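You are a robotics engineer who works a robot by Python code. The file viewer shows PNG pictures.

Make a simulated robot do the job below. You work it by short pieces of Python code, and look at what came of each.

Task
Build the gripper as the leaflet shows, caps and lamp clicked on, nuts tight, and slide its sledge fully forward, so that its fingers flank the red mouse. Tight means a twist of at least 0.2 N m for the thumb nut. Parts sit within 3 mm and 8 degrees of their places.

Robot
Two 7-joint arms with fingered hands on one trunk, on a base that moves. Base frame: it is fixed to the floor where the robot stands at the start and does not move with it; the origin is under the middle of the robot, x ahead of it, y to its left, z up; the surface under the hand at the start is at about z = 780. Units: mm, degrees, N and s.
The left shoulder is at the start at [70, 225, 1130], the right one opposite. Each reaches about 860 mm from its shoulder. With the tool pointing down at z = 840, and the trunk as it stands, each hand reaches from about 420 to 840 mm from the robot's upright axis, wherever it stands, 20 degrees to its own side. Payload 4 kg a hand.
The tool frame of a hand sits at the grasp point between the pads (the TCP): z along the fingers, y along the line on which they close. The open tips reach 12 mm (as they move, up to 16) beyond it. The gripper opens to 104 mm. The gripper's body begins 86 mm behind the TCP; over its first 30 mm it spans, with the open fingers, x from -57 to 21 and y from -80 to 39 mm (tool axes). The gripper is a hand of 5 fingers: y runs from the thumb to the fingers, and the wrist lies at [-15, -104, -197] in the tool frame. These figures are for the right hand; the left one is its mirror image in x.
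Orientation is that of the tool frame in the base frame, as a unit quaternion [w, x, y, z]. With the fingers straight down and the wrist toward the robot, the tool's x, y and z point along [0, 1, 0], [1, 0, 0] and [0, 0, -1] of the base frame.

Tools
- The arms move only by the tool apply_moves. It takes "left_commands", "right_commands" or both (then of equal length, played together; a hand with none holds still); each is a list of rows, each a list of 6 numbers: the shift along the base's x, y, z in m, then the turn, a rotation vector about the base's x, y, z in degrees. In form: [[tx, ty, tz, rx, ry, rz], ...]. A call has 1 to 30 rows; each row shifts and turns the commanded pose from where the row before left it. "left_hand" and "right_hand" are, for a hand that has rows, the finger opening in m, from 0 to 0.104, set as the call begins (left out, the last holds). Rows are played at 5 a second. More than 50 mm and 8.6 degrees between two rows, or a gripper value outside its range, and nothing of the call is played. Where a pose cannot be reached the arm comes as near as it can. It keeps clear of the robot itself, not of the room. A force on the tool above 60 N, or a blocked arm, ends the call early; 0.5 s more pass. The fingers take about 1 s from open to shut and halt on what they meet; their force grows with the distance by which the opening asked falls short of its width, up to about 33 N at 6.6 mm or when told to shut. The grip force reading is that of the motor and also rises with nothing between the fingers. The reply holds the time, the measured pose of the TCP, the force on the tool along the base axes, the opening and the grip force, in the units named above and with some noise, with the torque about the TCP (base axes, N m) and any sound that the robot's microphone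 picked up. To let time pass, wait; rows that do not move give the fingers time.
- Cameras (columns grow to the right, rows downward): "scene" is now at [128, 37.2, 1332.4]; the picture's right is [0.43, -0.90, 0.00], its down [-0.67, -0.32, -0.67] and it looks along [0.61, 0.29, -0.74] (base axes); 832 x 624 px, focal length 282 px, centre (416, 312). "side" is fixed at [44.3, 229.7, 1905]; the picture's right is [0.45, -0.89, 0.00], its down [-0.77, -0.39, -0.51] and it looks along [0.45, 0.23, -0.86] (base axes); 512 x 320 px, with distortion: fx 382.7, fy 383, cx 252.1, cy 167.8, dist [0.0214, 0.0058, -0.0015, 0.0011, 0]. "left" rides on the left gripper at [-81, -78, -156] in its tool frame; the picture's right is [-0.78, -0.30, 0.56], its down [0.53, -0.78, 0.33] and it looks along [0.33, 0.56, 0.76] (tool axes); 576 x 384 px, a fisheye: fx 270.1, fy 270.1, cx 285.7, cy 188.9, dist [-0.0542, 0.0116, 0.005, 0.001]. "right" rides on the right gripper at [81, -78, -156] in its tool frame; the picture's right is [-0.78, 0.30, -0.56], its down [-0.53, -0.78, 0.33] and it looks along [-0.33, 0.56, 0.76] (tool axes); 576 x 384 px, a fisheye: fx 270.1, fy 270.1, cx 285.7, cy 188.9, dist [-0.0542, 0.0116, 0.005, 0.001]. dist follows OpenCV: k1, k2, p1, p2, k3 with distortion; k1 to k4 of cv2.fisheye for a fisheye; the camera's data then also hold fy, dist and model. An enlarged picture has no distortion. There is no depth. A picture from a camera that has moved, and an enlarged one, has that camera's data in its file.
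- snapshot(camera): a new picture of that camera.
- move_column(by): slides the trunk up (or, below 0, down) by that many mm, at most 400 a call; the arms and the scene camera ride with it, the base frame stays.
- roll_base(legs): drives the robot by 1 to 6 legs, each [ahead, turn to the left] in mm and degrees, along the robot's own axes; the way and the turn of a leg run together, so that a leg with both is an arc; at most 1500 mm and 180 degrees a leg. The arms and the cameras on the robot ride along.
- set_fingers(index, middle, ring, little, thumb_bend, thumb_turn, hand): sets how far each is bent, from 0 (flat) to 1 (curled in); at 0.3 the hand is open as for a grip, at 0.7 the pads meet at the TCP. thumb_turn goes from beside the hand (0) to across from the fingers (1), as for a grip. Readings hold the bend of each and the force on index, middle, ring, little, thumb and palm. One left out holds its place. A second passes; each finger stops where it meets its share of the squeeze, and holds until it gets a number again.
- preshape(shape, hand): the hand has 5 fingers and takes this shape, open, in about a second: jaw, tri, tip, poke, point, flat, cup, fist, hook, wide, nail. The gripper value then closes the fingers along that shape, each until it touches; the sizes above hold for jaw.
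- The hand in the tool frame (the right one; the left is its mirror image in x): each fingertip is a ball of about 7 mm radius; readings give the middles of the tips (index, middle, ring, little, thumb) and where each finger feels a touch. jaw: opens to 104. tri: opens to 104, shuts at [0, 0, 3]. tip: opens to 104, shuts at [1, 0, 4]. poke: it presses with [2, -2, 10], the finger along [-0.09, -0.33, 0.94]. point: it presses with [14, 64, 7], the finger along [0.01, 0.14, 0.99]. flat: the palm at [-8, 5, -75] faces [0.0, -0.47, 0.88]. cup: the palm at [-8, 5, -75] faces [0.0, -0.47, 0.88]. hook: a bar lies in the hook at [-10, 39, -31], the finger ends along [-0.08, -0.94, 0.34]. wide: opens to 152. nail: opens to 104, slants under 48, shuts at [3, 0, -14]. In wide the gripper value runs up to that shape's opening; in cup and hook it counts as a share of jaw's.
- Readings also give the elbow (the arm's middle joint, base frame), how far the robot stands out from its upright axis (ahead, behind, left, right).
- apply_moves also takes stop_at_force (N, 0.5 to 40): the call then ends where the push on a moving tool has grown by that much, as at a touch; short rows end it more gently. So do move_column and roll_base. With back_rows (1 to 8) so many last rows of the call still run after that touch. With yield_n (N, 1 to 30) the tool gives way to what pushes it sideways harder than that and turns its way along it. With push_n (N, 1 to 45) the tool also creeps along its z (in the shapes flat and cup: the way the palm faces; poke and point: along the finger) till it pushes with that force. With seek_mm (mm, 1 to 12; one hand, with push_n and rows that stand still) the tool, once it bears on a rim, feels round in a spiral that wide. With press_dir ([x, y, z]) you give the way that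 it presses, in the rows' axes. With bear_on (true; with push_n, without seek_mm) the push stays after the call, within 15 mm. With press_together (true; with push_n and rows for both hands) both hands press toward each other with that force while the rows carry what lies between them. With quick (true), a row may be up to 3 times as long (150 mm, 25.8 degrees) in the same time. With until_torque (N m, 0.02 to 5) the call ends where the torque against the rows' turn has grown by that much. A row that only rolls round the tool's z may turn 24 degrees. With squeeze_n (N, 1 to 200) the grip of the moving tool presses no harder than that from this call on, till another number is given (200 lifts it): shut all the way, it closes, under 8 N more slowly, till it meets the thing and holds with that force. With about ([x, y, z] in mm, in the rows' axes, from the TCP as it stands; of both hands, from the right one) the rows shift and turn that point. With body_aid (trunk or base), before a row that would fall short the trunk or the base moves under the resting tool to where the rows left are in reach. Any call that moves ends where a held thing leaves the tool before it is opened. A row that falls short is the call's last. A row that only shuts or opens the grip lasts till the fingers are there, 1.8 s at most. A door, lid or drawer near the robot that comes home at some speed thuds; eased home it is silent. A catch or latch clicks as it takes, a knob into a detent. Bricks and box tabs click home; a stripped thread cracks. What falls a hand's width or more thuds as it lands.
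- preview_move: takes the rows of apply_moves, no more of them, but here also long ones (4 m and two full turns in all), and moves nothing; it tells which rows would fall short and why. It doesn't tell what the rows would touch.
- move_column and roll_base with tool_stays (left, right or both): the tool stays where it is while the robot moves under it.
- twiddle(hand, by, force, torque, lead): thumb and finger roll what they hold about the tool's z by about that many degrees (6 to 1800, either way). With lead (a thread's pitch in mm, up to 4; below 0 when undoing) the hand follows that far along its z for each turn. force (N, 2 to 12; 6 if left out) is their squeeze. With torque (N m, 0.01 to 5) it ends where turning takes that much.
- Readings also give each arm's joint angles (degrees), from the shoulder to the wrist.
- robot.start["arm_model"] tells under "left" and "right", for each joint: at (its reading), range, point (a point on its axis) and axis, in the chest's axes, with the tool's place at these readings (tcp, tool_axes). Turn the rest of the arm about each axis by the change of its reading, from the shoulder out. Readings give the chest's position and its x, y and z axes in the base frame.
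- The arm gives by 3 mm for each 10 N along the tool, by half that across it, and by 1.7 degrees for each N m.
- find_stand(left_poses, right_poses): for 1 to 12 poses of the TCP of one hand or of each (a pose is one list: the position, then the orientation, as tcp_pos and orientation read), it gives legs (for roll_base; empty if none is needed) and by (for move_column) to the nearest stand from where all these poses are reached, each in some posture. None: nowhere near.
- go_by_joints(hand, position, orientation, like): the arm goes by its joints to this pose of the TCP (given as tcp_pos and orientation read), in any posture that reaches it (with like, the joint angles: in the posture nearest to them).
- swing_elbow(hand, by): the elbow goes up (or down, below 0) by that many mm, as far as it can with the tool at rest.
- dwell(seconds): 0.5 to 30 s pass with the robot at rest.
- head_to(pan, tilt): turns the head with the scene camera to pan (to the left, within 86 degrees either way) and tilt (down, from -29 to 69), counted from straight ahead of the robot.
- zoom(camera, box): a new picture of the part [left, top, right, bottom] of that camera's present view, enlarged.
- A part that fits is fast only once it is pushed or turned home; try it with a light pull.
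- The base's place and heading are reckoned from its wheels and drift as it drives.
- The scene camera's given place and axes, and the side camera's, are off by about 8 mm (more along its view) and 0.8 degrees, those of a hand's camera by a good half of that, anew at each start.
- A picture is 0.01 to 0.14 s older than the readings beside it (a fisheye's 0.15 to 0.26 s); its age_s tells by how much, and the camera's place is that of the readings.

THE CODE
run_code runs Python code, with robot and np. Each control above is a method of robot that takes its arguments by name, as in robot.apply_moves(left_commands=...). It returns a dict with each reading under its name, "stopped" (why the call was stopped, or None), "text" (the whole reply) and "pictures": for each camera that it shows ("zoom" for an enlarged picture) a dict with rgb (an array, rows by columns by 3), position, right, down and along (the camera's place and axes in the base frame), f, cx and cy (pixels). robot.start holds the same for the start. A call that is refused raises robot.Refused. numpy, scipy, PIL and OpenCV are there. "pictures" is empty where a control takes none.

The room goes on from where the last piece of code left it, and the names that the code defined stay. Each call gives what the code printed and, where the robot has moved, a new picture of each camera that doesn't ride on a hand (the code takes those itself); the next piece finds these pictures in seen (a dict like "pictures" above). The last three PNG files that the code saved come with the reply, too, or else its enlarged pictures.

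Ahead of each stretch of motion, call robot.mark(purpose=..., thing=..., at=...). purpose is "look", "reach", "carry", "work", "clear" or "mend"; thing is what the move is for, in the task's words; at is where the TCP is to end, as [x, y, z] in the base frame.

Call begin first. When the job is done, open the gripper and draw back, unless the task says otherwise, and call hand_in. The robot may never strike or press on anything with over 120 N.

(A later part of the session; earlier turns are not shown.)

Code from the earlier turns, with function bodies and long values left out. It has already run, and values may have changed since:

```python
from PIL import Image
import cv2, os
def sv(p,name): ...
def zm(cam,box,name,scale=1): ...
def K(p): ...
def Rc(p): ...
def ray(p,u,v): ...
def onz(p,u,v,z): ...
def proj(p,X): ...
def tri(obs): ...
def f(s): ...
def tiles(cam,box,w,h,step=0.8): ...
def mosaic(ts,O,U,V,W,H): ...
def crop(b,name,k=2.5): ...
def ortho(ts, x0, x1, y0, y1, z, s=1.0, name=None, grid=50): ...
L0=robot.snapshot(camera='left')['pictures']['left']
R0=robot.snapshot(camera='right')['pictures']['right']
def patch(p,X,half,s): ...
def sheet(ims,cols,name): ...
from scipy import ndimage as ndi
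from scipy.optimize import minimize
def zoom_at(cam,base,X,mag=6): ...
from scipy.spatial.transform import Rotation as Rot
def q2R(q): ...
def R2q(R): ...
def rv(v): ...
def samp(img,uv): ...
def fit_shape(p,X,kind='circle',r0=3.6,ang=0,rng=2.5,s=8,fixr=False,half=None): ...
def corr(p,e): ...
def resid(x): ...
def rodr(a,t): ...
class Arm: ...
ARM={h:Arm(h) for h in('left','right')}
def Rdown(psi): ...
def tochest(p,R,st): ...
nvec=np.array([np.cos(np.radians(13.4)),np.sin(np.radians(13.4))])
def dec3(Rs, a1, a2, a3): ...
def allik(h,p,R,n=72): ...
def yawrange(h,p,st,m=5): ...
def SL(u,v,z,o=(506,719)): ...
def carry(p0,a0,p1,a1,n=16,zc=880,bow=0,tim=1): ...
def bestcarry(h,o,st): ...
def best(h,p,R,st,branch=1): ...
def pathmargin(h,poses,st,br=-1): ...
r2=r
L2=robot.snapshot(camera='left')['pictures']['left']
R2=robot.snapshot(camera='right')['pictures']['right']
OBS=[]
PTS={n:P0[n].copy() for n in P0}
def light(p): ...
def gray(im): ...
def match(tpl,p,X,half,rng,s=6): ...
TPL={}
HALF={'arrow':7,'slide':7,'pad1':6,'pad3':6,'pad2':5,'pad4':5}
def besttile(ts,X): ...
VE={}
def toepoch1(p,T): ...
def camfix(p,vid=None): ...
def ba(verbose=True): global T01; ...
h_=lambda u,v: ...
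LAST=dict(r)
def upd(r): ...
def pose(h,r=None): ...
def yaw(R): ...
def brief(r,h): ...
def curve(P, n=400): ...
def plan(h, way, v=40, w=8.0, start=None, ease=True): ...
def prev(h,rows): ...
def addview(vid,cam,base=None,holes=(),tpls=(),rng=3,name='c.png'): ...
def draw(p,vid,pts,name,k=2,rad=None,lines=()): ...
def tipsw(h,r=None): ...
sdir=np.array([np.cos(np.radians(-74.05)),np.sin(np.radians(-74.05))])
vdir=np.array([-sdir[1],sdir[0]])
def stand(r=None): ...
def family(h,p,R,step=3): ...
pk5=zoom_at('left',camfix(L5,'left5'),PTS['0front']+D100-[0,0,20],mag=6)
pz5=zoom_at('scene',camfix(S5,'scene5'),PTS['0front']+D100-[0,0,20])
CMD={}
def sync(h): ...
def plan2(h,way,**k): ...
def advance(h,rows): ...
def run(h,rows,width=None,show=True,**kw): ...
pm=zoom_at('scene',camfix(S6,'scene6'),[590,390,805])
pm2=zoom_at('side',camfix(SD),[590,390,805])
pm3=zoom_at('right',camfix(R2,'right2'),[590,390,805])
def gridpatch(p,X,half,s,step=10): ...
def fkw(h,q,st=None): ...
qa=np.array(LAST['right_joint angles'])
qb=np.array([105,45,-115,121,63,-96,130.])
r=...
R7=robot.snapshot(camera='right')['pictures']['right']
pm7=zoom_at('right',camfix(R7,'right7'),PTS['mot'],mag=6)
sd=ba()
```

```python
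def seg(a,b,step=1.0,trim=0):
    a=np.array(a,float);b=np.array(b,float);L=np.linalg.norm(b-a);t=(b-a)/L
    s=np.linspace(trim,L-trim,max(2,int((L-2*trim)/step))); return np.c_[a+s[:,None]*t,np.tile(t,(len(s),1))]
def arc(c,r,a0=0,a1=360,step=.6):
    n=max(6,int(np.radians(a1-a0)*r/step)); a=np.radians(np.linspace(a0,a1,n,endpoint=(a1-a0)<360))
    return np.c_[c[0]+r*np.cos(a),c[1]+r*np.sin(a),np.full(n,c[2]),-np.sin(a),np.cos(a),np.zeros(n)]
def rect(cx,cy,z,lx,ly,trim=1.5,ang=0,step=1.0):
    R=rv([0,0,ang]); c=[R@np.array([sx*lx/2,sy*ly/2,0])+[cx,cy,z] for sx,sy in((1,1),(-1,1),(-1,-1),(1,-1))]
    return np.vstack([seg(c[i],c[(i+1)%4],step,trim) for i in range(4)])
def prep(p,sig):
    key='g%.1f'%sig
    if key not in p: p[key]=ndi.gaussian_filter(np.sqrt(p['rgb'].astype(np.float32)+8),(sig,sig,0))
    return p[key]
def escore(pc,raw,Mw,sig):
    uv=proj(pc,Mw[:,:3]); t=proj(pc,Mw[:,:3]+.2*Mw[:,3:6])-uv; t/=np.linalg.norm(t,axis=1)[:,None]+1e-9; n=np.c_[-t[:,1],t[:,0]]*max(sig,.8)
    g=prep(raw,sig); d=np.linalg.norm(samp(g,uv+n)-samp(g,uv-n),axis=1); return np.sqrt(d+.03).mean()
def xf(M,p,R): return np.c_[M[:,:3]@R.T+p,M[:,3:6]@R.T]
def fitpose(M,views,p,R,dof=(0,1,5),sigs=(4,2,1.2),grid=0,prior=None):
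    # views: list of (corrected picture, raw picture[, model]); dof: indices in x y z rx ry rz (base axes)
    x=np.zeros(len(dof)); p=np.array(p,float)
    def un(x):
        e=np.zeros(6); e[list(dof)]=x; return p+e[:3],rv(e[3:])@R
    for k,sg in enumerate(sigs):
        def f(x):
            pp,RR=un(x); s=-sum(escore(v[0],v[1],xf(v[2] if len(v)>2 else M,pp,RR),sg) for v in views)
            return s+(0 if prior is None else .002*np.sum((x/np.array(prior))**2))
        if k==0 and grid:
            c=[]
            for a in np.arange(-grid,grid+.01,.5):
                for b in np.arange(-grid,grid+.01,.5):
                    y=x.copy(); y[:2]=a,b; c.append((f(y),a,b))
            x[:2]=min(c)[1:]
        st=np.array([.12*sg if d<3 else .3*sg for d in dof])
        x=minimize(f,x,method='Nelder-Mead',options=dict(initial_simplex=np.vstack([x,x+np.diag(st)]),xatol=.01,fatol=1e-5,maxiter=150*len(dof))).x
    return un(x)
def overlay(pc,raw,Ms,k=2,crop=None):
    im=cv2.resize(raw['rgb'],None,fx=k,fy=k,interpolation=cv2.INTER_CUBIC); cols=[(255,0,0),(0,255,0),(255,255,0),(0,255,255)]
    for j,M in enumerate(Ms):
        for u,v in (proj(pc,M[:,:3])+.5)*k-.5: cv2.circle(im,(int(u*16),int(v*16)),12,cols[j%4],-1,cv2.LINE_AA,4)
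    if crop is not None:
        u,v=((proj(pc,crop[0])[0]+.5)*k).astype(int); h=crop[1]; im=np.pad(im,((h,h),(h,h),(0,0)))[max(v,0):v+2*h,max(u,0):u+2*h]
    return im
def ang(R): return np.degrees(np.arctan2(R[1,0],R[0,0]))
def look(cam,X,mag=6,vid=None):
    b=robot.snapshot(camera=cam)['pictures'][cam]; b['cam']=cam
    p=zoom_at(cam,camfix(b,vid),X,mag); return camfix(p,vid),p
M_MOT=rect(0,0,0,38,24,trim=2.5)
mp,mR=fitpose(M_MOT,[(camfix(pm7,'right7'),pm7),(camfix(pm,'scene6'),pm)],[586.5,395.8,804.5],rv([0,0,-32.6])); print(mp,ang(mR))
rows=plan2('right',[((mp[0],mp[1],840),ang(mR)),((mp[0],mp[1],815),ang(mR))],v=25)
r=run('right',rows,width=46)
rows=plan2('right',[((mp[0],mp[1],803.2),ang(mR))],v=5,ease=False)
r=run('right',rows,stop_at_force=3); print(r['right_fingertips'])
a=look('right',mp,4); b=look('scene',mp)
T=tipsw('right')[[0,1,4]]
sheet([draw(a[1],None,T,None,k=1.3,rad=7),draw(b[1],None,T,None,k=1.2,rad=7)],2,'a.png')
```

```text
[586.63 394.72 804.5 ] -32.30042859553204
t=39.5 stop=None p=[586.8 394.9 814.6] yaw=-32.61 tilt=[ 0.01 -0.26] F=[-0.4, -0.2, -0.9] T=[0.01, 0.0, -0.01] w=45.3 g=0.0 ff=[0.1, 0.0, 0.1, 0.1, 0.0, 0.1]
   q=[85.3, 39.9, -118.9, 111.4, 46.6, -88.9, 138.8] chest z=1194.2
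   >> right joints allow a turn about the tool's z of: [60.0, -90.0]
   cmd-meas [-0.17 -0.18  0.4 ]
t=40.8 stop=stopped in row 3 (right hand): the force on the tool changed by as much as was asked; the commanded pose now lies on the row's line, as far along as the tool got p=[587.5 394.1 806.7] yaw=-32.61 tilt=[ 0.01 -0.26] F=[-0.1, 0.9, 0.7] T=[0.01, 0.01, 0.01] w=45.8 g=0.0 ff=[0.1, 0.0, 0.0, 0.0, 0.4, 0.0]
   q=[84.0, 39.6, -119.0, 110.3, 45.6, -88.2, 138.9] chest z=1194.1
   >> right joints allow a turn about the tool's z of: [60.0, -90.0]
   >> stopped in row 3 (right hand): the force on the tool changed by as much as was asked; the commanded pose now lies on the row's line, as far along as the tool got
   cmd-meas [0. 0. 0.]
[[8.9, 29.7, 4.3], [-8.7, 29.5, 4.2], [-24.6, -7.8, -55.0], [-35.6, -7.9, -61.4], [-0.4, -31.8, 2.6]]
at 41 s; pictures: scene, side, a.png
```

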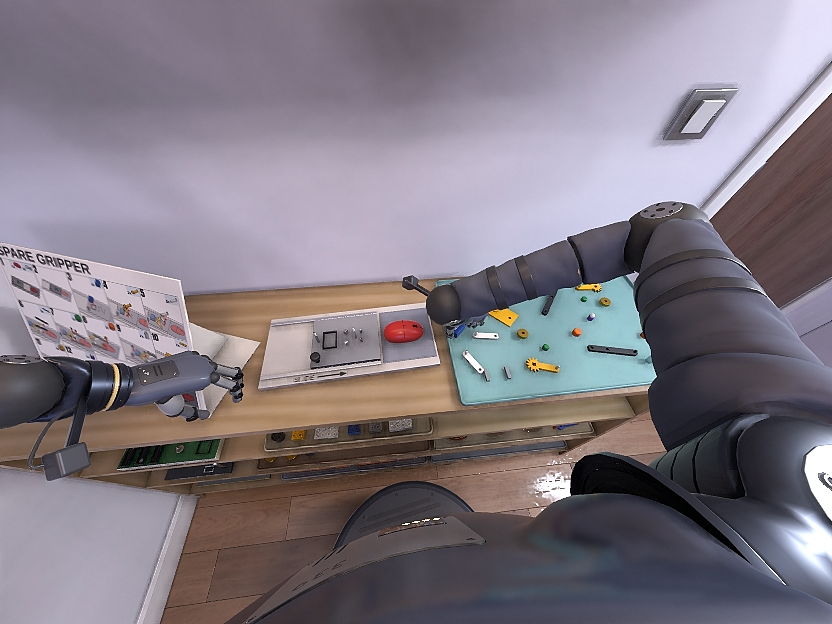

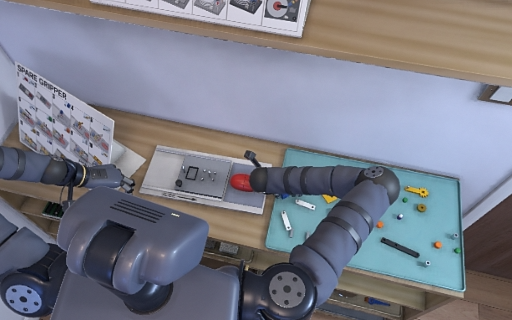

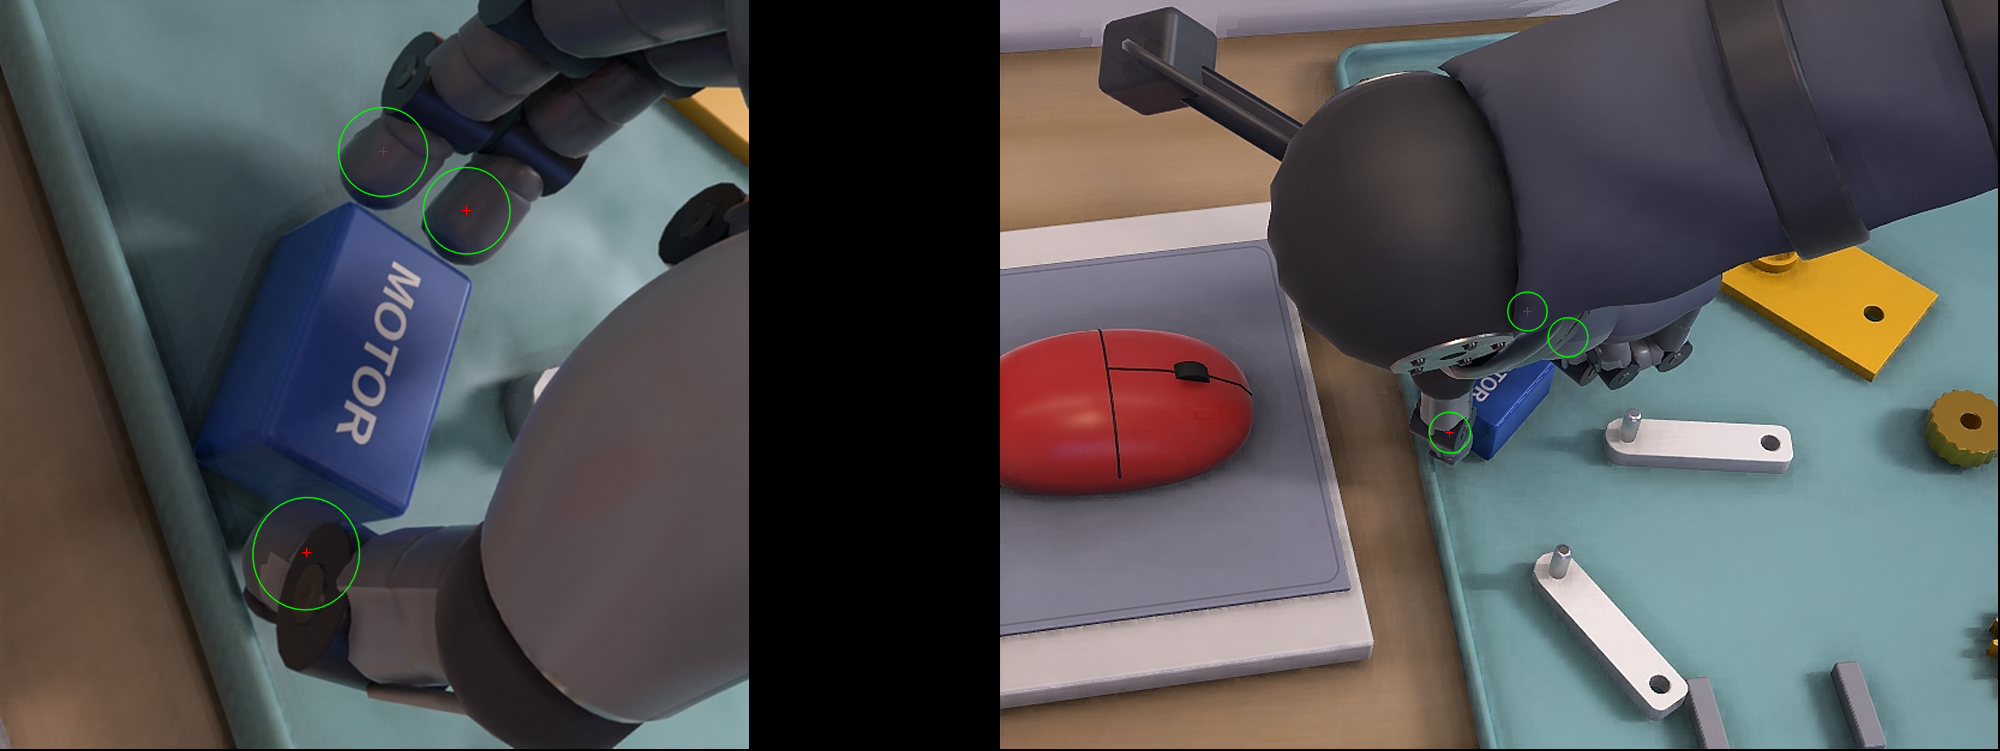

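```python
p,R=CMD['right']; y=R[:,1]
rows=[[*(y*.0022),0,0,0],[*(y*.0006+[0,0,-.0018]),0,0,0],[0,0,-.0016,0,0,0]]
rows=[[float(v) for v in x] for x in rows]
r=run('right',rows,stop_at_force=3); print(r['right_fingertips'])
r=run('right',[[0]*6]*3,width=0,squeeze_n=10); print(r['right_fingertips'])
a=look('right',mp,4)
mp2,mR2=fitpose(M_MOT,[a],mp,mR,grid=4); print(mp2,ang(mR2))
sheet([overlay(*a,[xf(M_MOT,mp2,mR2)],k=1.6)],1,'a.png')
```

```text
t=41.9 stop=stopped in row 3 (right hand): the force on the tool changed by as much as was asked; the commanded pose now lies on the row's line, as far along as the tool got p=[589.6 393.6 805.7] yaw=-32.36 tilt=[0.1  0.06] F=[-0.1, -0.3, 0.1] T=[0.02, 0.0, -0.02] w=45.9 g=0.1 ff=[0.0, 0.1, 0.0, 0.1, 0.0, 0.0]
   q=[84.1, 39.8, -118.8, 109.9, 45.7, -87.8, 138.2] chest z=1194.1
   >> right joints allow a turn about the tool's z of: [60.0, -90.0]
   >> stopped in row 3 (right hand): the force on the tool changed by as much as was asked; the commanded pose now lies on the row's line, as far along as the tool got
   cmd-meas [0. 0. 0.]
[[8.9, 29.7, 4.3], [-8.7, 29.5, 4.2], [-24.6, -7.8, -55.0], [-35.6, -7.9, -61.4], [-0.1, -30.2, 3.0]]
t=43.6 stop=None p=[589.4 392.7 805.4] yaw=-32.36 tilt=[0.1  0.06] F=[-0.2, -0.5, 0.3] T=[0.01, 0.01, -0.03] w=35.7 g=9.2 ff=[5.2, 4.7, 0.1, 0.0, 9.6, 0.1]
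   q=[84.1, 40.0, -118.8, 110.0, 45.6, -87.8, 138.2] chest z=1194.2
   >> right joints allow a turn about the tool's z of: [60.0, -90.0]
   cmd-meas [0.2 0.9 0.3]
[[8.3, 24.2, 4.2], [-9.5, 25.4, 3.7], [-24.7, -6.5, -62.2], [-36.3, -6.7, -68.1], [0.0, -26.3, 2.5]]
[588.08 393.33 804.5 ] -31.34679395620944
at 44 s; pictures: scene, side, a.png
```

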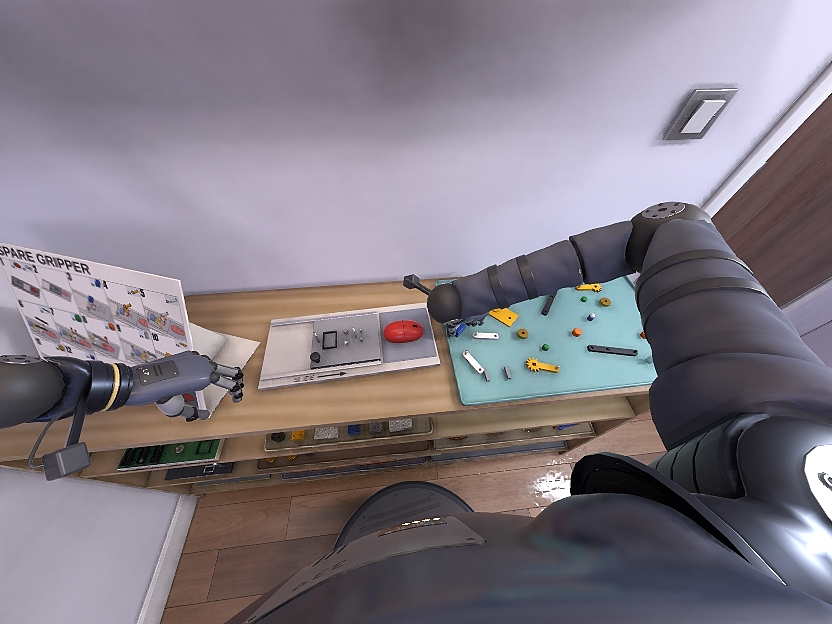

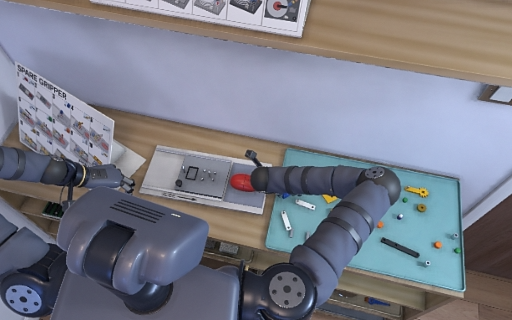

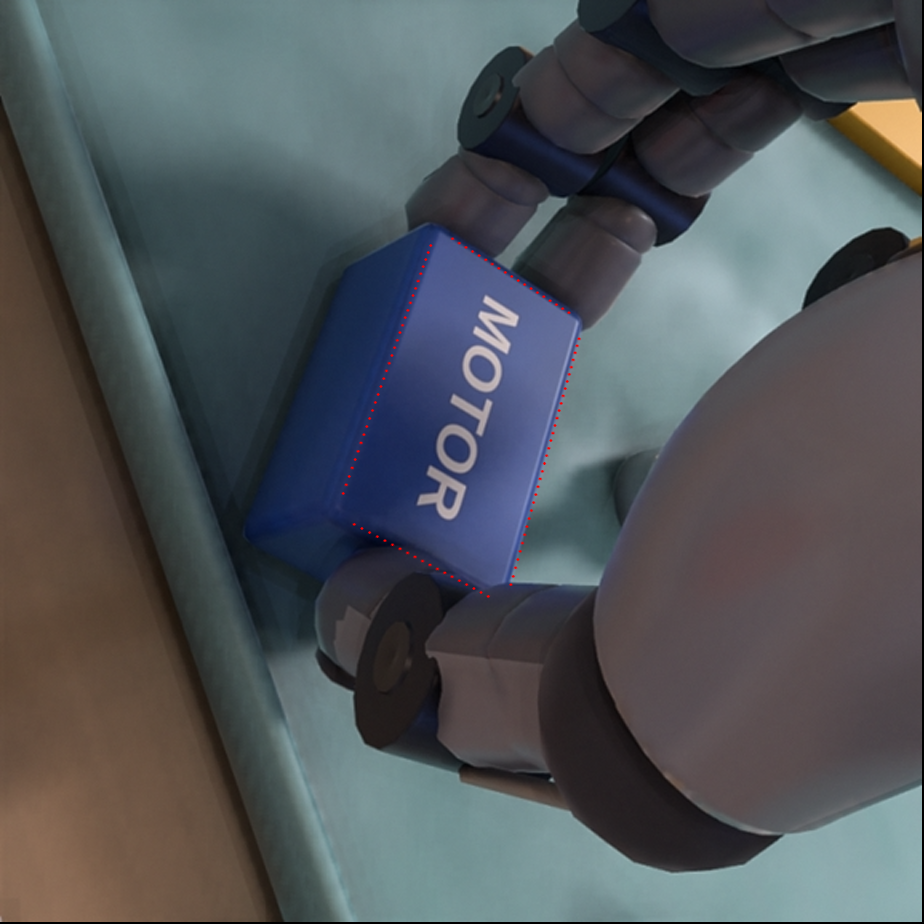

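```python
def inhand(p,R,h='right'):
    tp,tR=pose(h); return tR.T@(p-tp),tR.T@R
def held(G,h='right'):
    tp,tR=pose(h); return tp+tR@G[0],tR@G[1]
def toolfor(G,p,R):
    tR=R@G[1].T; tp=np.array(p,float)-tR@G[0]; y=yaw(tR)
    return tp,y,np.degrees(Rot.from_matrix(tR@Rdown(y).T).as_rotvec())
SA=-74.05
def SL(u,v,z): return np.r_[PTS['front'][:2]+(u-88)*sdir+v*vdir,z]
GM=inhand(mp2,mR2); print(GM[0]); a_mot=a
ZS=803.7
tp,ty,tl=toolfor(GM,SL(28,0,ZS+21.5+13),rv([0,0,SA+90])); print(tp,ty,tl)
p,R=CMD['right']
robot.mark(purpose='carry',thing='the motor, into its frame on the sledge',at=[float(x) for x in tp-[0,0,13]])
r=run('right',plan2('right',[(p+[0,0,16],yaw(R))],v=8,ease=False)); 
if r['right_gripper_width']>30:
    p,R=CMD['right']
    rows=plan2('right',[(p+[0,0,80],yaw(R)+3),(tp+[0,0,75],ty-2),(tp,ty,tl)],v=35,w=7); pv=robot.preview_move(right_commands=rows)['text']; print(len(rows),pv)
    if 'fall short' not in pv: r=run('right',rows)
X=held(GM)[0]
a=look('right',X-[0,0,15],3); b=look('scene',X); c=look('left',X,6)
Mw=xf(M_MOT,*held(GM)); Fw=xf(rect(0,0,0,45,31),SL(28,0,ZS+6),rv([0,0,SA+90]))
sheet([overlay(*v,[Mw,Fw],k=1.5) for v in(a,c)],2,'a.png'); sheet([overlay(*b,[Mw,Fw],k=1.5)],1,'b.png')
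```

```text
[-0.17 -1.45  0.9 ]
[506.53 699.71 839.1 ] 14.938514257841158 [ 0.03  0.11 -0.  ]
t=44.5 stop=None p=[588.3 393.2 821.6] yaw=-32.36 tilt=[0.1  0.06] F=[-0.1, 0.4, -1.1] T=[-0.01, -0.02, 0.0] w=34.8 g=9.9 ff=[5.2, 4.8, 0.0, 0.0, 9.8, 0.0]
   q=[85.5, 40.9, -117.8, 111.7, 46.8, -89.3, 137.4] chest z=1194.1
   >> right joints allow a turn about the tool's z of: [60.0, -90.0]
   cmd-meas [1.3 0.4 0.1]
13 every row is in reach
right fingertips at the last pose, as now bent (base frame): [[527.0, 714.0, 836.0], [533.0, 697.0, 836.0], [508.0, 674.0, 905.0], [510.0, 662.0, 911.0], [481.0, 692.0, 837.0]]
t=47.6 stop=None p=[504.8 698.1 837.8] yaw=14.95 tilt=[-0.27  0.21] F=[0.5, 0.2, 0.2] T=[0.03, 0.02, -0.01] w=35.2 g=10.0 ff=[5.5, 3.9, 0.0, 0.1, 9.4, 0.1]
   q=[85.2, 1.4, -112.5, 88.4, 47.6, -75.8, 108.8] chest z=1193.7
   >> right joints allow a turn about the tool's z of: [70.0, -60.0]
   cmd-meas [1.73 1.61 1.3 ]
at 48 s; pictures: scene, side, a.png, b.png
```

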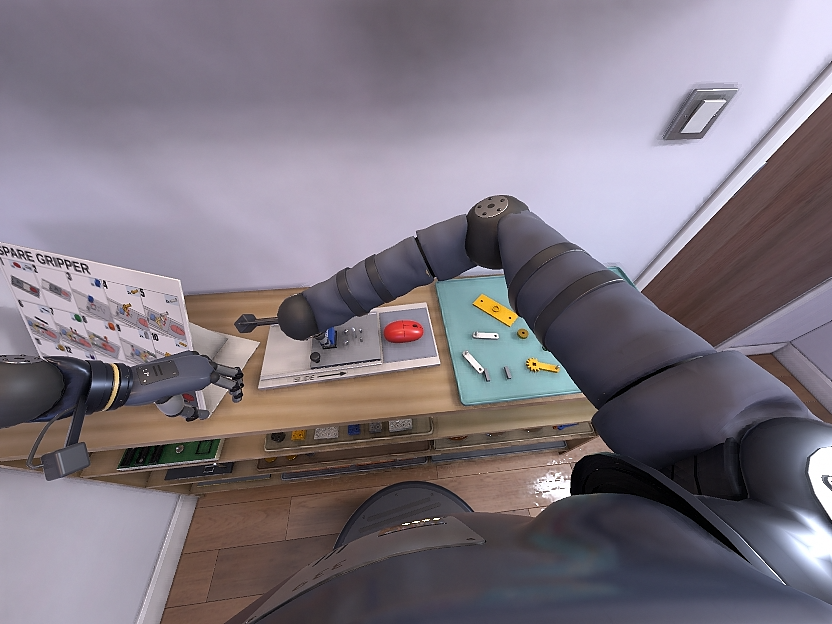

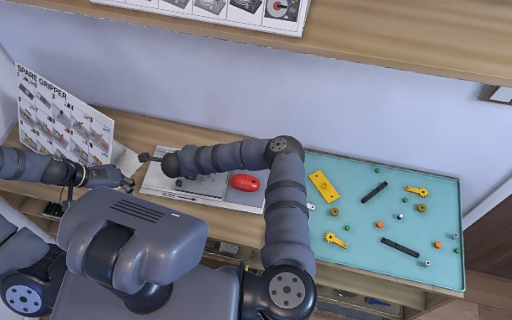

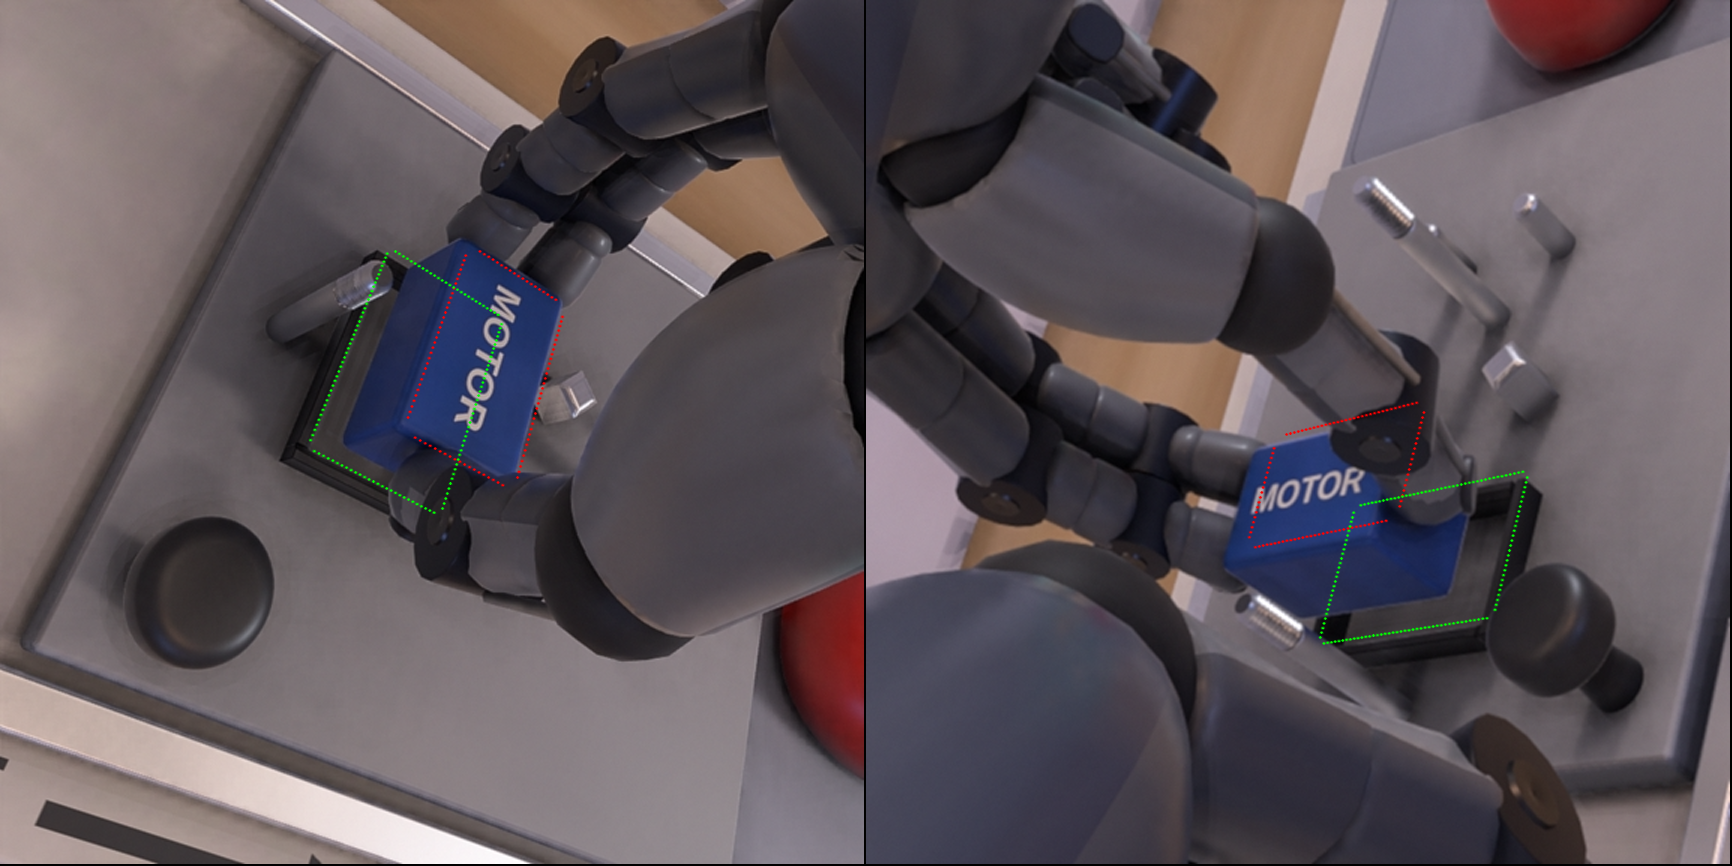

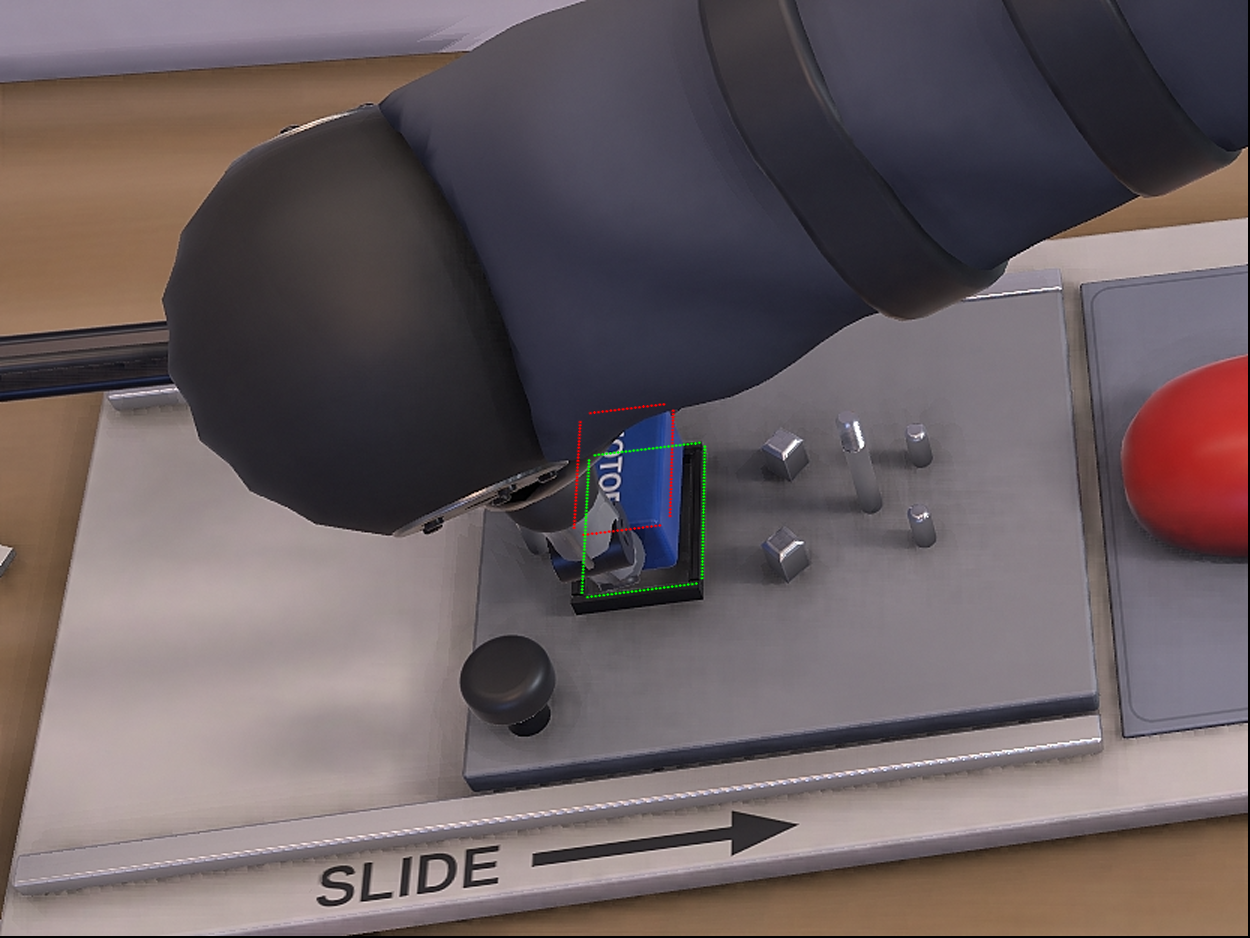

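```python
rs=robot.snapshot(camera='right'); print(rs.keys(),rs['text'])
MOUNT={}
def mount(h,pic,r):
    tp,tR=pose(h,r); return tR.T@(np.array(pic['position'])-tp),tR.T@Rc(pic).T
print(mount('right',R0,robot.start),mount('left',L0,robot.start))
print(mount('right',R2,r2)[0],mount('left',L2,r2)[0])
for uv1,uv2 in(((730,798),(391,1086)),((737,659),(237,812))):
    X,e=tri([(camfix(pz5,'scene5'),*h_(*uv1)),(camfix(pk5,'left5'),*h_(*uv2))]); print(X,e)
def uvz(X): return np.array([(X[:2]-PTS['front'][:2])@sdir+88,(X[:2]-PTS['front'][:2])@vdir,X[2]])
for k in('sqF','sqN','rdF','rdN','front'): print(k,uvz(PTS[k]),uvz(PTS['0'+k])+[100,0,0])
print('rear',uvz(PTS['0rear'])+[100,0,0])
pc=camfix(pz5,'scene5')
for z,uv in((802.7,(425,842)),(802.7,(607,824)),(807.7,(417,822)),(807.7,(603,804)),(807.7,(433,623)),(807.7,(609,604))): print(uvz(onz(pc,*h_(*uv),z)))
```

```text
dict_keys(['stopped', 'text', 'taken', 'pictures']) taken
(array([  81.7,  -79.3, -156.3]), array([[-0.78, -0.54, -0.33],
       [ 0.3 , -0.78,  0.56],
       [-0.56,  0.33,  0.76]])) (array([ -80.12,  -76.98, -156.1 ]), array([[-0.78,  0.54,  0.34],
       [-0.3 , -0.78,  0.55],
       [ 0.56,  0.33,  0.76]]))
[  82.04  -78.03 -155.68] [ -82.94  -75.49 -156.45]
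[493.98 657.27 804.6 ] [0.03175070907300366, 0.031750709072837786]
[525.15 665.11 804.35] [0.04519756154765292, 0.0451975615476982]
sqF [ 66.14  15.35 816.16] [ 66.1   15.   816.13]
sqN [ 65.99 -16.32 816.15] [ 66.19 -16.66 816.19]
rdF [101.96  12.55 817.74] [101.81  12.02 817.72]
rdN [101.86 -13.47 817.74] [101.79 -13.9  817.74]
front [ 88.     0.   845.08] [ 87.57  -0.7  845.06]
rear [ -0.67  -0.76 845.05]
[  9.82 -22.65 802.7 ]
[ 42.55 -23.49 802.7 ]
[  9.65 -21.53 807.7 ]
[ 42.92 -22.46 807.7 ]
[  9.82  24.17 807.7 ]
[ 42.69  23.94 807.7 ]
at 48 s; pictures: none, as the robot has not moved
```

```python
SO=np.mean([PTS[k][:2] for k in('sqF','sqN','rdF','rdN')],0)-84*sdir; ZS=804.4
def SL(u,v,z): return np.r_[SO+u*sdir+v*vdir,z]
def uvz(X): return np.array([(X[:2]-SO)@sdir,(X[:2]-SO)@vdir,X[2]])
RS=rv([0,0,SA]); PS=np.r_[SO,ZS]
def cyl(cl,c,r,z0,z1,rtop=None,bottom=True,top=True,step=.6):
    # cl: camera place in the part's axes; visible outline of an upright cylinder
    a=np.degrees(np.arctan2(cl[1]-c[1],cl[0]-c[0])); o=[]; ch=0 if rtop is None else r-rtop
    for s_ in(-90,90):
        q=np.array(c[:2])+r*np.array([np.cos(np.radians(a+s_)),np.sin(np.radians(a+s_))]); 
        if z1-ch-z0>1: o.append(seg([*q,z0],[*q,z1-ch],step*2))
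    if bottom: o.append(arc([*c[:2],z0],r,a-90,a+90,step))
    if top: o.append(arc([*c[:2],z1],rtop or r,0,360,step))
    return np.vstack(o)
def prism(cl,poly,z0,z1,step=1.0,trim=.7,vert=False,topall=True):
    # counter-clockwise polygon
    o=[]; n=len(poly)
    for i in range(n):
        a,b=np.array(poly[i],float),np.array(poly[(i+1)%n],float); t=b-a; nr=np.array([t[1],-t[0]]); vis=nr@(cl[:2]-a)>0
        if topall or not vis: o.append(seg([*a,z1],[*b,z1],step,trim))
        if vis: o.append(seg([*a,z0],[*b,z0],step,trim))
        if vert:
            c=np.array(poly[(i+2)%n],float); t2=c-b; v2=np.array([t2[1],-t2[0]])@(cl[:2]-b)>0
            if vis or v2: o.append(seg([*b,z0],[*b,z1],step,trim))
    return np.vstack(o)
def box2(cx,cy,lx,ly,a=0):
    R=rv([0,0,a])[:2,:2]; return [R@np.array([sx*lx/2,sy*ly/2])+[cx,cy] for sx,sy in((1,1),(-1,1),(-1,-1),(1,-1))]
def SLM(cl,parts):
    o=[]
    for k in parts:
        if k=='frame': o.append(prism(cl,box2(26,0,32.6,46.6),0,5,topall=False))
        if k in('sqF','sqN'):
            s_=1 if k=='sqF' else -1; o.append(prism(cl,box2(66,16*s_,8,8,50*s_),0,10.4,step=.7,vert=True)); o.append(rect(66,16*s_,12,5,5,.5,50*s_,.6))
        if k in('rdF','rdN'): o.append(cyl(cl,(102,13 if k=='rdF' else -13),3,0,13.4,1.7))
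        if k in('rear','front'): o.append(cyl(cl,(0 if k=='rear' else 88,0),3,0,40.7,1.9))
        if k=='edge': o.append(prism(cl,box2(65.5,0,160,132),-10,0,step=2.5,trim=3))
    return np.vstack(o)
def local(pc,p,R): return R.T@(np.array(pc['position'])-p)
def register(v,parts,grid=3,extra=None,dof=(0,1)):
    pc,raw=v[:2]; cl=local(pc,PS,RS); M=SLM(cl,parts) if parts else np.zeros((0,6))
    if extra is not None: M=np.vstack([M,extra(cl)])
    h,w=raw['rgb'].shape[:2]; uv=proj(pc,xf(M,PS,RS)[:,:3]); M=M[(uv[:,0]>8)&(uv[:,0]<w-8)&(uv[:,1]>8)&(uv[:,1]<h-8)]
    p,R=fitpose(M,[(pc,raw)],PS,RS,dof=dof,grid=grid,sigs=(2.5,1.2))
    q=dict(pc); dR=RS@R.T; q['position']=PS+dR@(pc['position']-p); q['right'],q['down'],q['along']=Rc(pc)@dR.T
    return q,raw,xf(M,PS,RS),p-PS
v1=register((camfix(pz5,'scene5'),pz5),['frame','sqF','sqN','rdF','rdN','front','edge']); v2=register((camfix(pk5,'left5'),pk5),['sqF','sqN','rdF','rdN','front'])
print(v1[3],v2[3])
sheet([overlay(v1[0],v1[1],[v1[2]],k=2.6,crop=(SL(62,0,810),680))[200:-200]],1,'a.png'); sheet([overlay(v2[0],v2[1],[v2[2]],k=2)],1,'b.png')
```

```text
[-1.11 -0.11  0.  ] [-0.58  0.32  0.  ]
at 48 s; pictures: a.png, b.png
```

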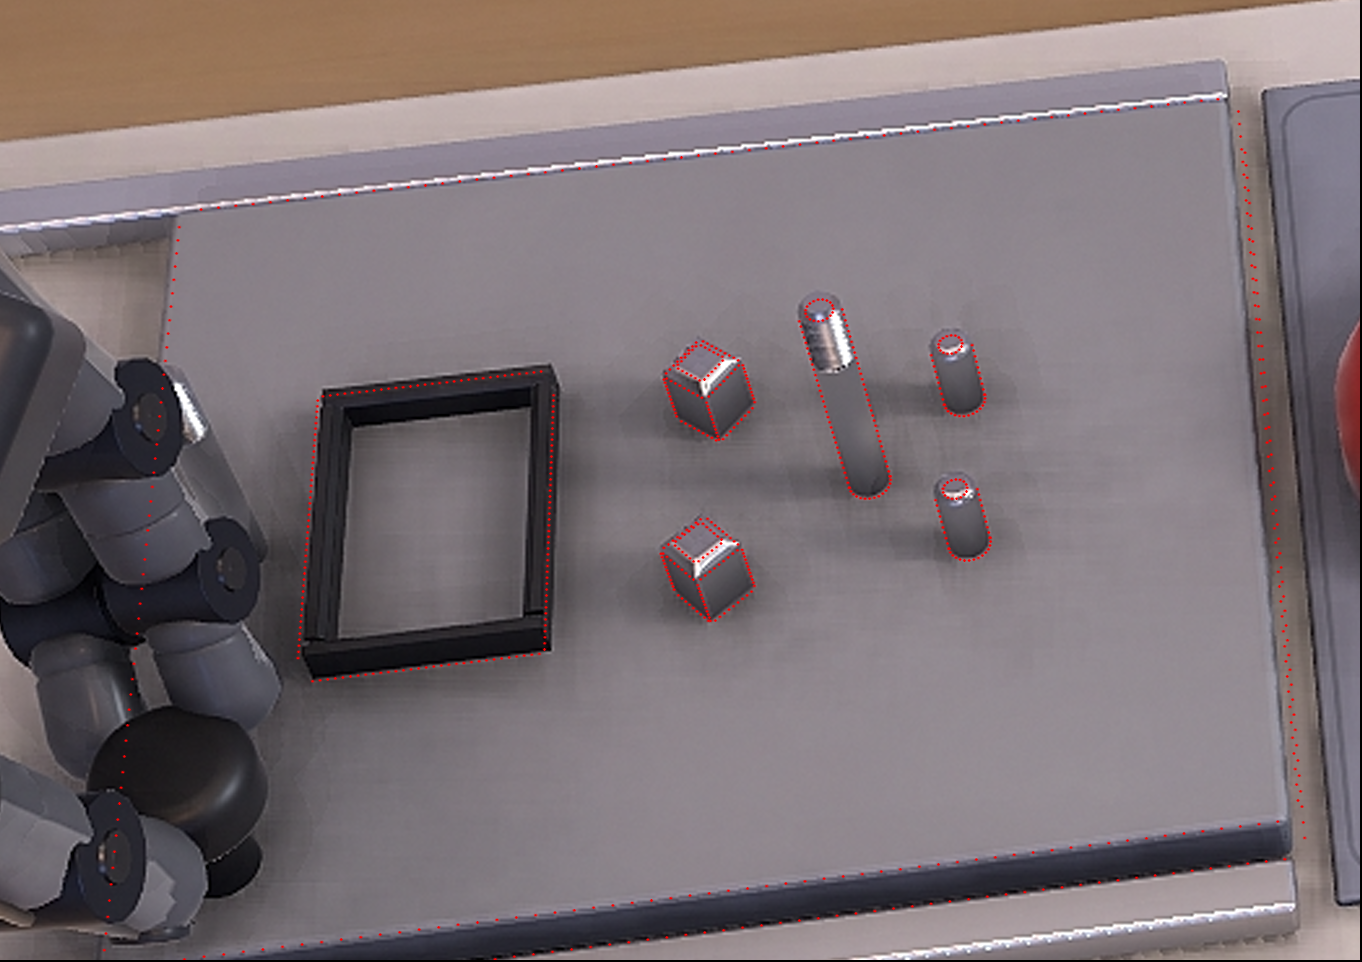

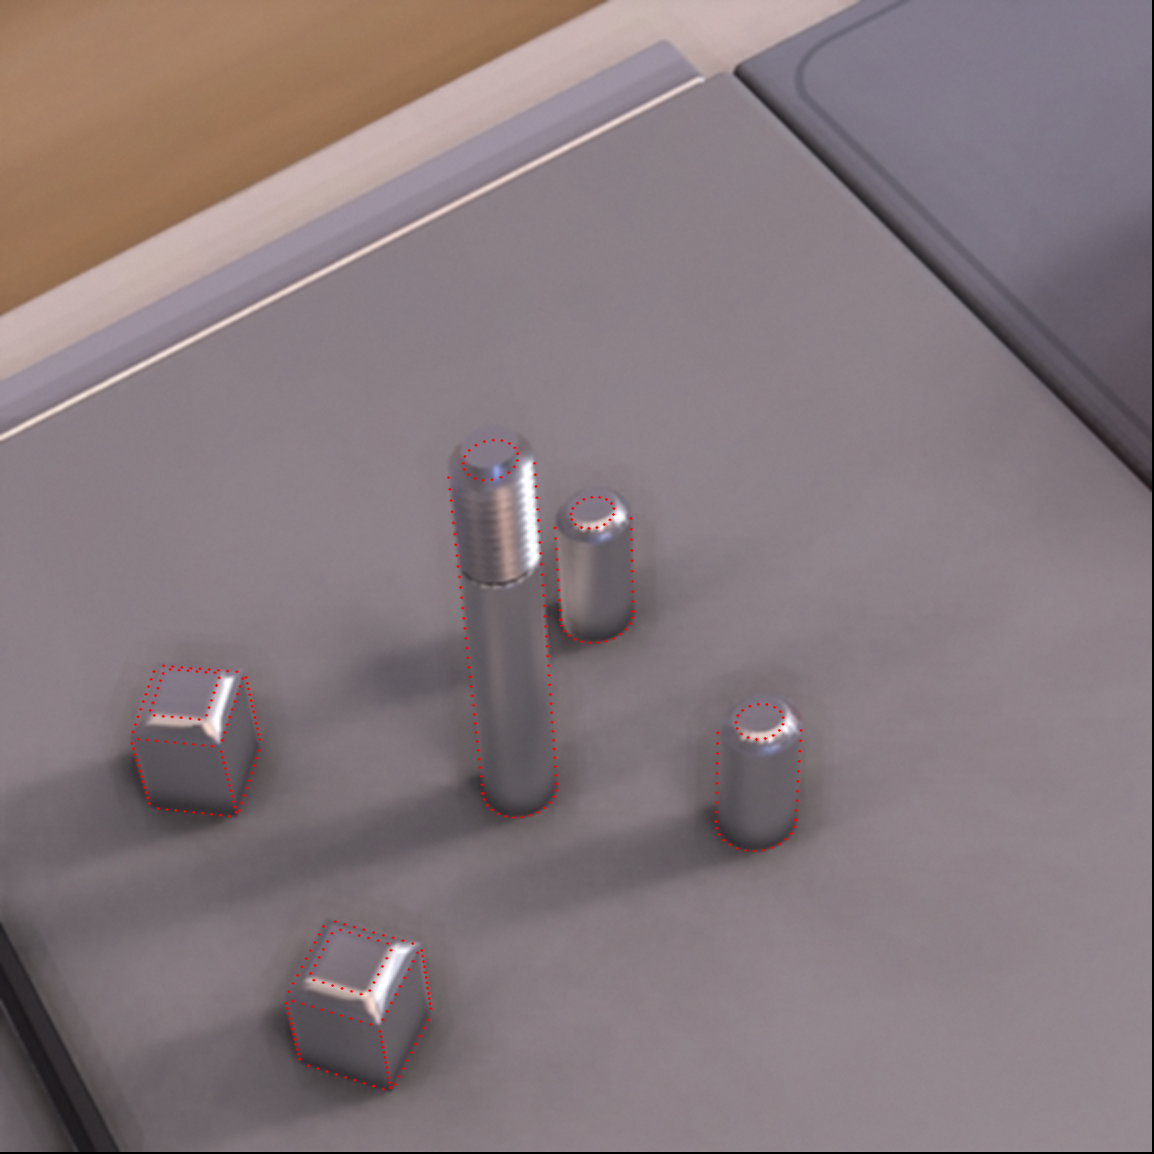

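```python
ZS=803.7; PS=np.r_[SO,ZS]
def SLM(cl,parts):
    o=[]
    for k in parts:
        if k=='frame': o.append(prism(cl,box2(26.3,0,32.8,46.8),0,6,topall=False))
        if k in('sqF','sqN'):
            s_=1 if k=='sqF' else -1; o.append(prism(cl,box2(66,16*s_,7.9,7.9,50*s_),0,10.5,step=.7,vert=True,topall=False)); o.append(rect(66,16*s_,12,5,5,.5,50*s_,.6))
        if k in('rdF','rdN'): o.append(cyl(cl,(102,13 if k=='rdF' else -13),2.95,0,14,1.7))
        if k in('rear','front'): o.append(cyl(cl,(0 if k=='rear' else 88,0),2.95,0,42,1.9))
        if k=='edge': o.append(prism(cl,box2(63.8,0,158.4,132),-10,0,step=2.5,trim=3)) 
        if k=='knob': o.append(cyl(cl,(0,-52),12,20,25,bottom=False,top=False))
    return np.vstack(o)
def fitheld(fn,views,p,R,dof=(0,1,2,5),grid=0,sigs=(3,1.5),prior=None):
    vs=[(v[0],v[1],fn(local(v[0],p,R))) for v in views]
    p,R=fitpose(None,vs,p,R,dof=dof,grid=grid,sigs=sigs,prior=prior)
    return p,R,[xf(v[2],p,R) for v in vs]
def show(views,Ms,X,name='a.png',mm=45,px=560):
    ims=[]
    for v,M in zip(views,Ms):
        sc=np.linalg.norm(proj(v[0],X+np.cross(X-v[0]['position'],[0,0,1])/np.linalg.norm(np.cross(X-v[0]['position'],[0,0,1])))-proj(v[0],X))
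        ims.append(overlay(v[0],v[1],[M]+([v[2]] if len(v)>2 else []),k=px/2/mm/sc,crop=(X,px//2)))
    sheet(ims,3,name)
def mMOT(cl): return prism(cl,box2(0,0,37.4,23.4),-21.7,-.3,trim=2,vert=True,topall=False)
X=SL(26,0,820)
va=register(look('right',X,3.5),['frame','rear','sqN']); vb=register(look('scene',X),['frame','sqF','sqN','rdF','rdN','front']); vc=register(look('left',X,6),['frame','sqN','rdN','front'])
print(va[3],vb[3],vc[3])
p,R,Ms=fitheld(mMOT,[va,vb,vc],*held(GM),grid=3); print(uvz(p),ang(R)-SA-90)
show([va,vb,vc],Ms,X,mm=38,px=620)
```

```text
[-1.3  -0.89  0.  ] [-0.32  0.72  0.  ] [1.91 1.59 0.  ]
[ 27.24   1.21 837.4 ] -0.32317877708750586
at 48 s; pictures: a.png
```

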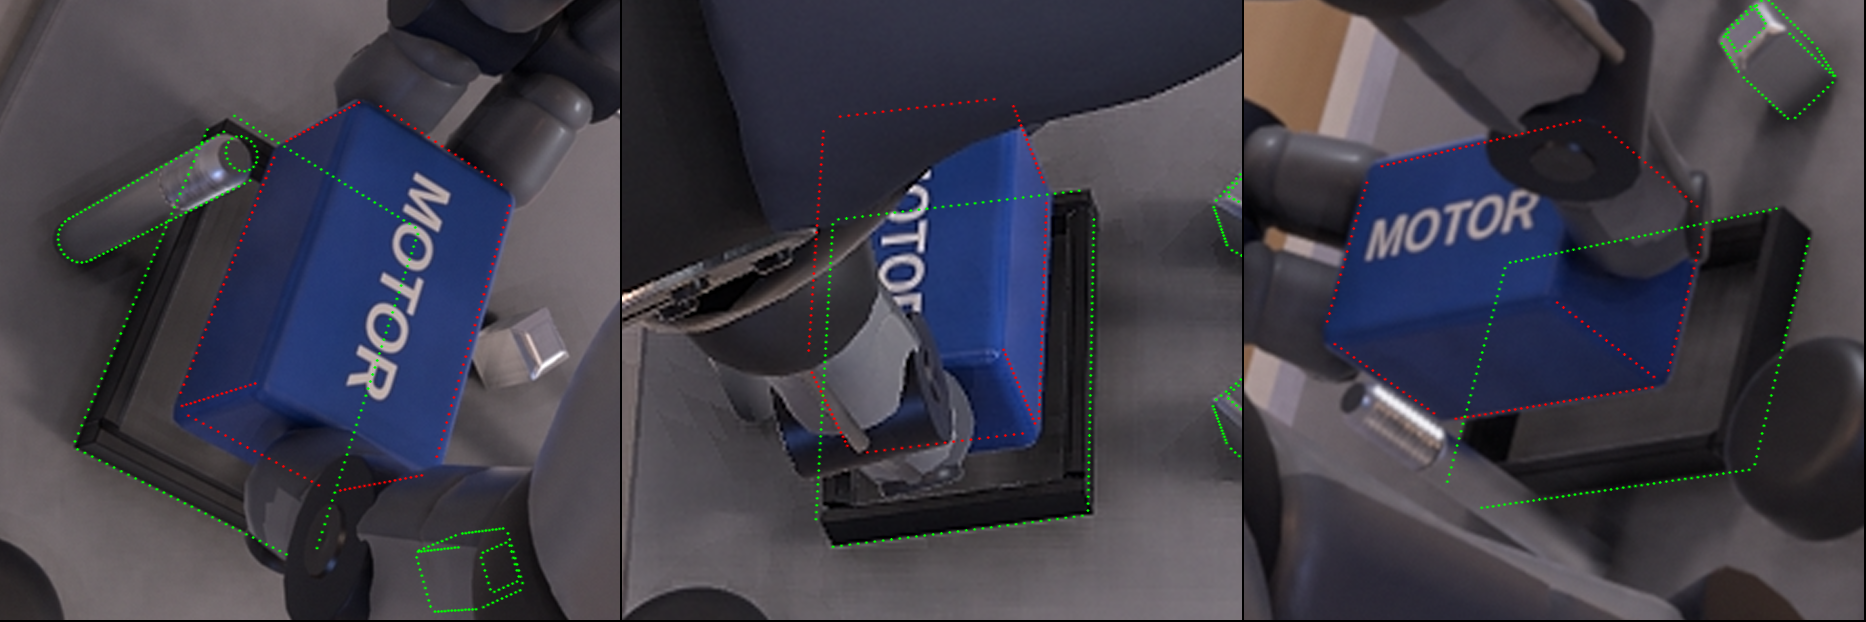

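```python
def steps(d,n,rot=0): return [[float(d[0]/n/1000),float(d[1]/n/1000),float(d[2]/n/1000),0,0,float(rot/n)] for _ in range(n)]
def duv(du,dv,dz=0): return np.r_[du*sdir+dv*vdir,dz]
z0=CMD['right'][0][2]
r=run('right',steps(duv(-0.9,-0.7,-2),1,0.3)+steps([0,0,-7],2)+steps([0,0,-6],4),stop_at_force=5); print(z0-pose('right')[0][2])
X=SL(26,0,815)
va=register(look('right',X,3.5),['frame','rear']); vb=register(look('scene',X),['frame','sqF','sqN','rdF','rdN','front']); vc=register(look('left',X,6),['frame','sqN','rdN','front'])
p,R,Ms=fitheld(mMOT,[va,vb,vc],*held(GM),grid=3); print(uvz(p),ang(R)-SA-90)
show([va,vb,vc],Ms,X,mm=38,px=620)
```

```text
t=49.4 stop=None p=[505.1 698.7 825.3] yaw=15.37 tilt=[-0.16 -0.02] F=[-0.5, -0.9, 1.1] T=[0.0, -0.05, -0.03] w=35.5 g=10.0 ff=[5.6, 4.3, 0.0, 0.0, 9.8, 0.1]
   q=[83.7, 1.1, -113.2, 86.9, 46.2, -74.6, 108.7] chest z=1193.7
   >> right joints allow a turn about the tool's z of: [70.0, -60.0]
   cmd-meas [ 0.51  1.68 -1.2 ]
13.800000000000068
[ 26.92   1.64 824.41] 0.535153485395071
at 49 s; pictures: scene, side, a.png
```

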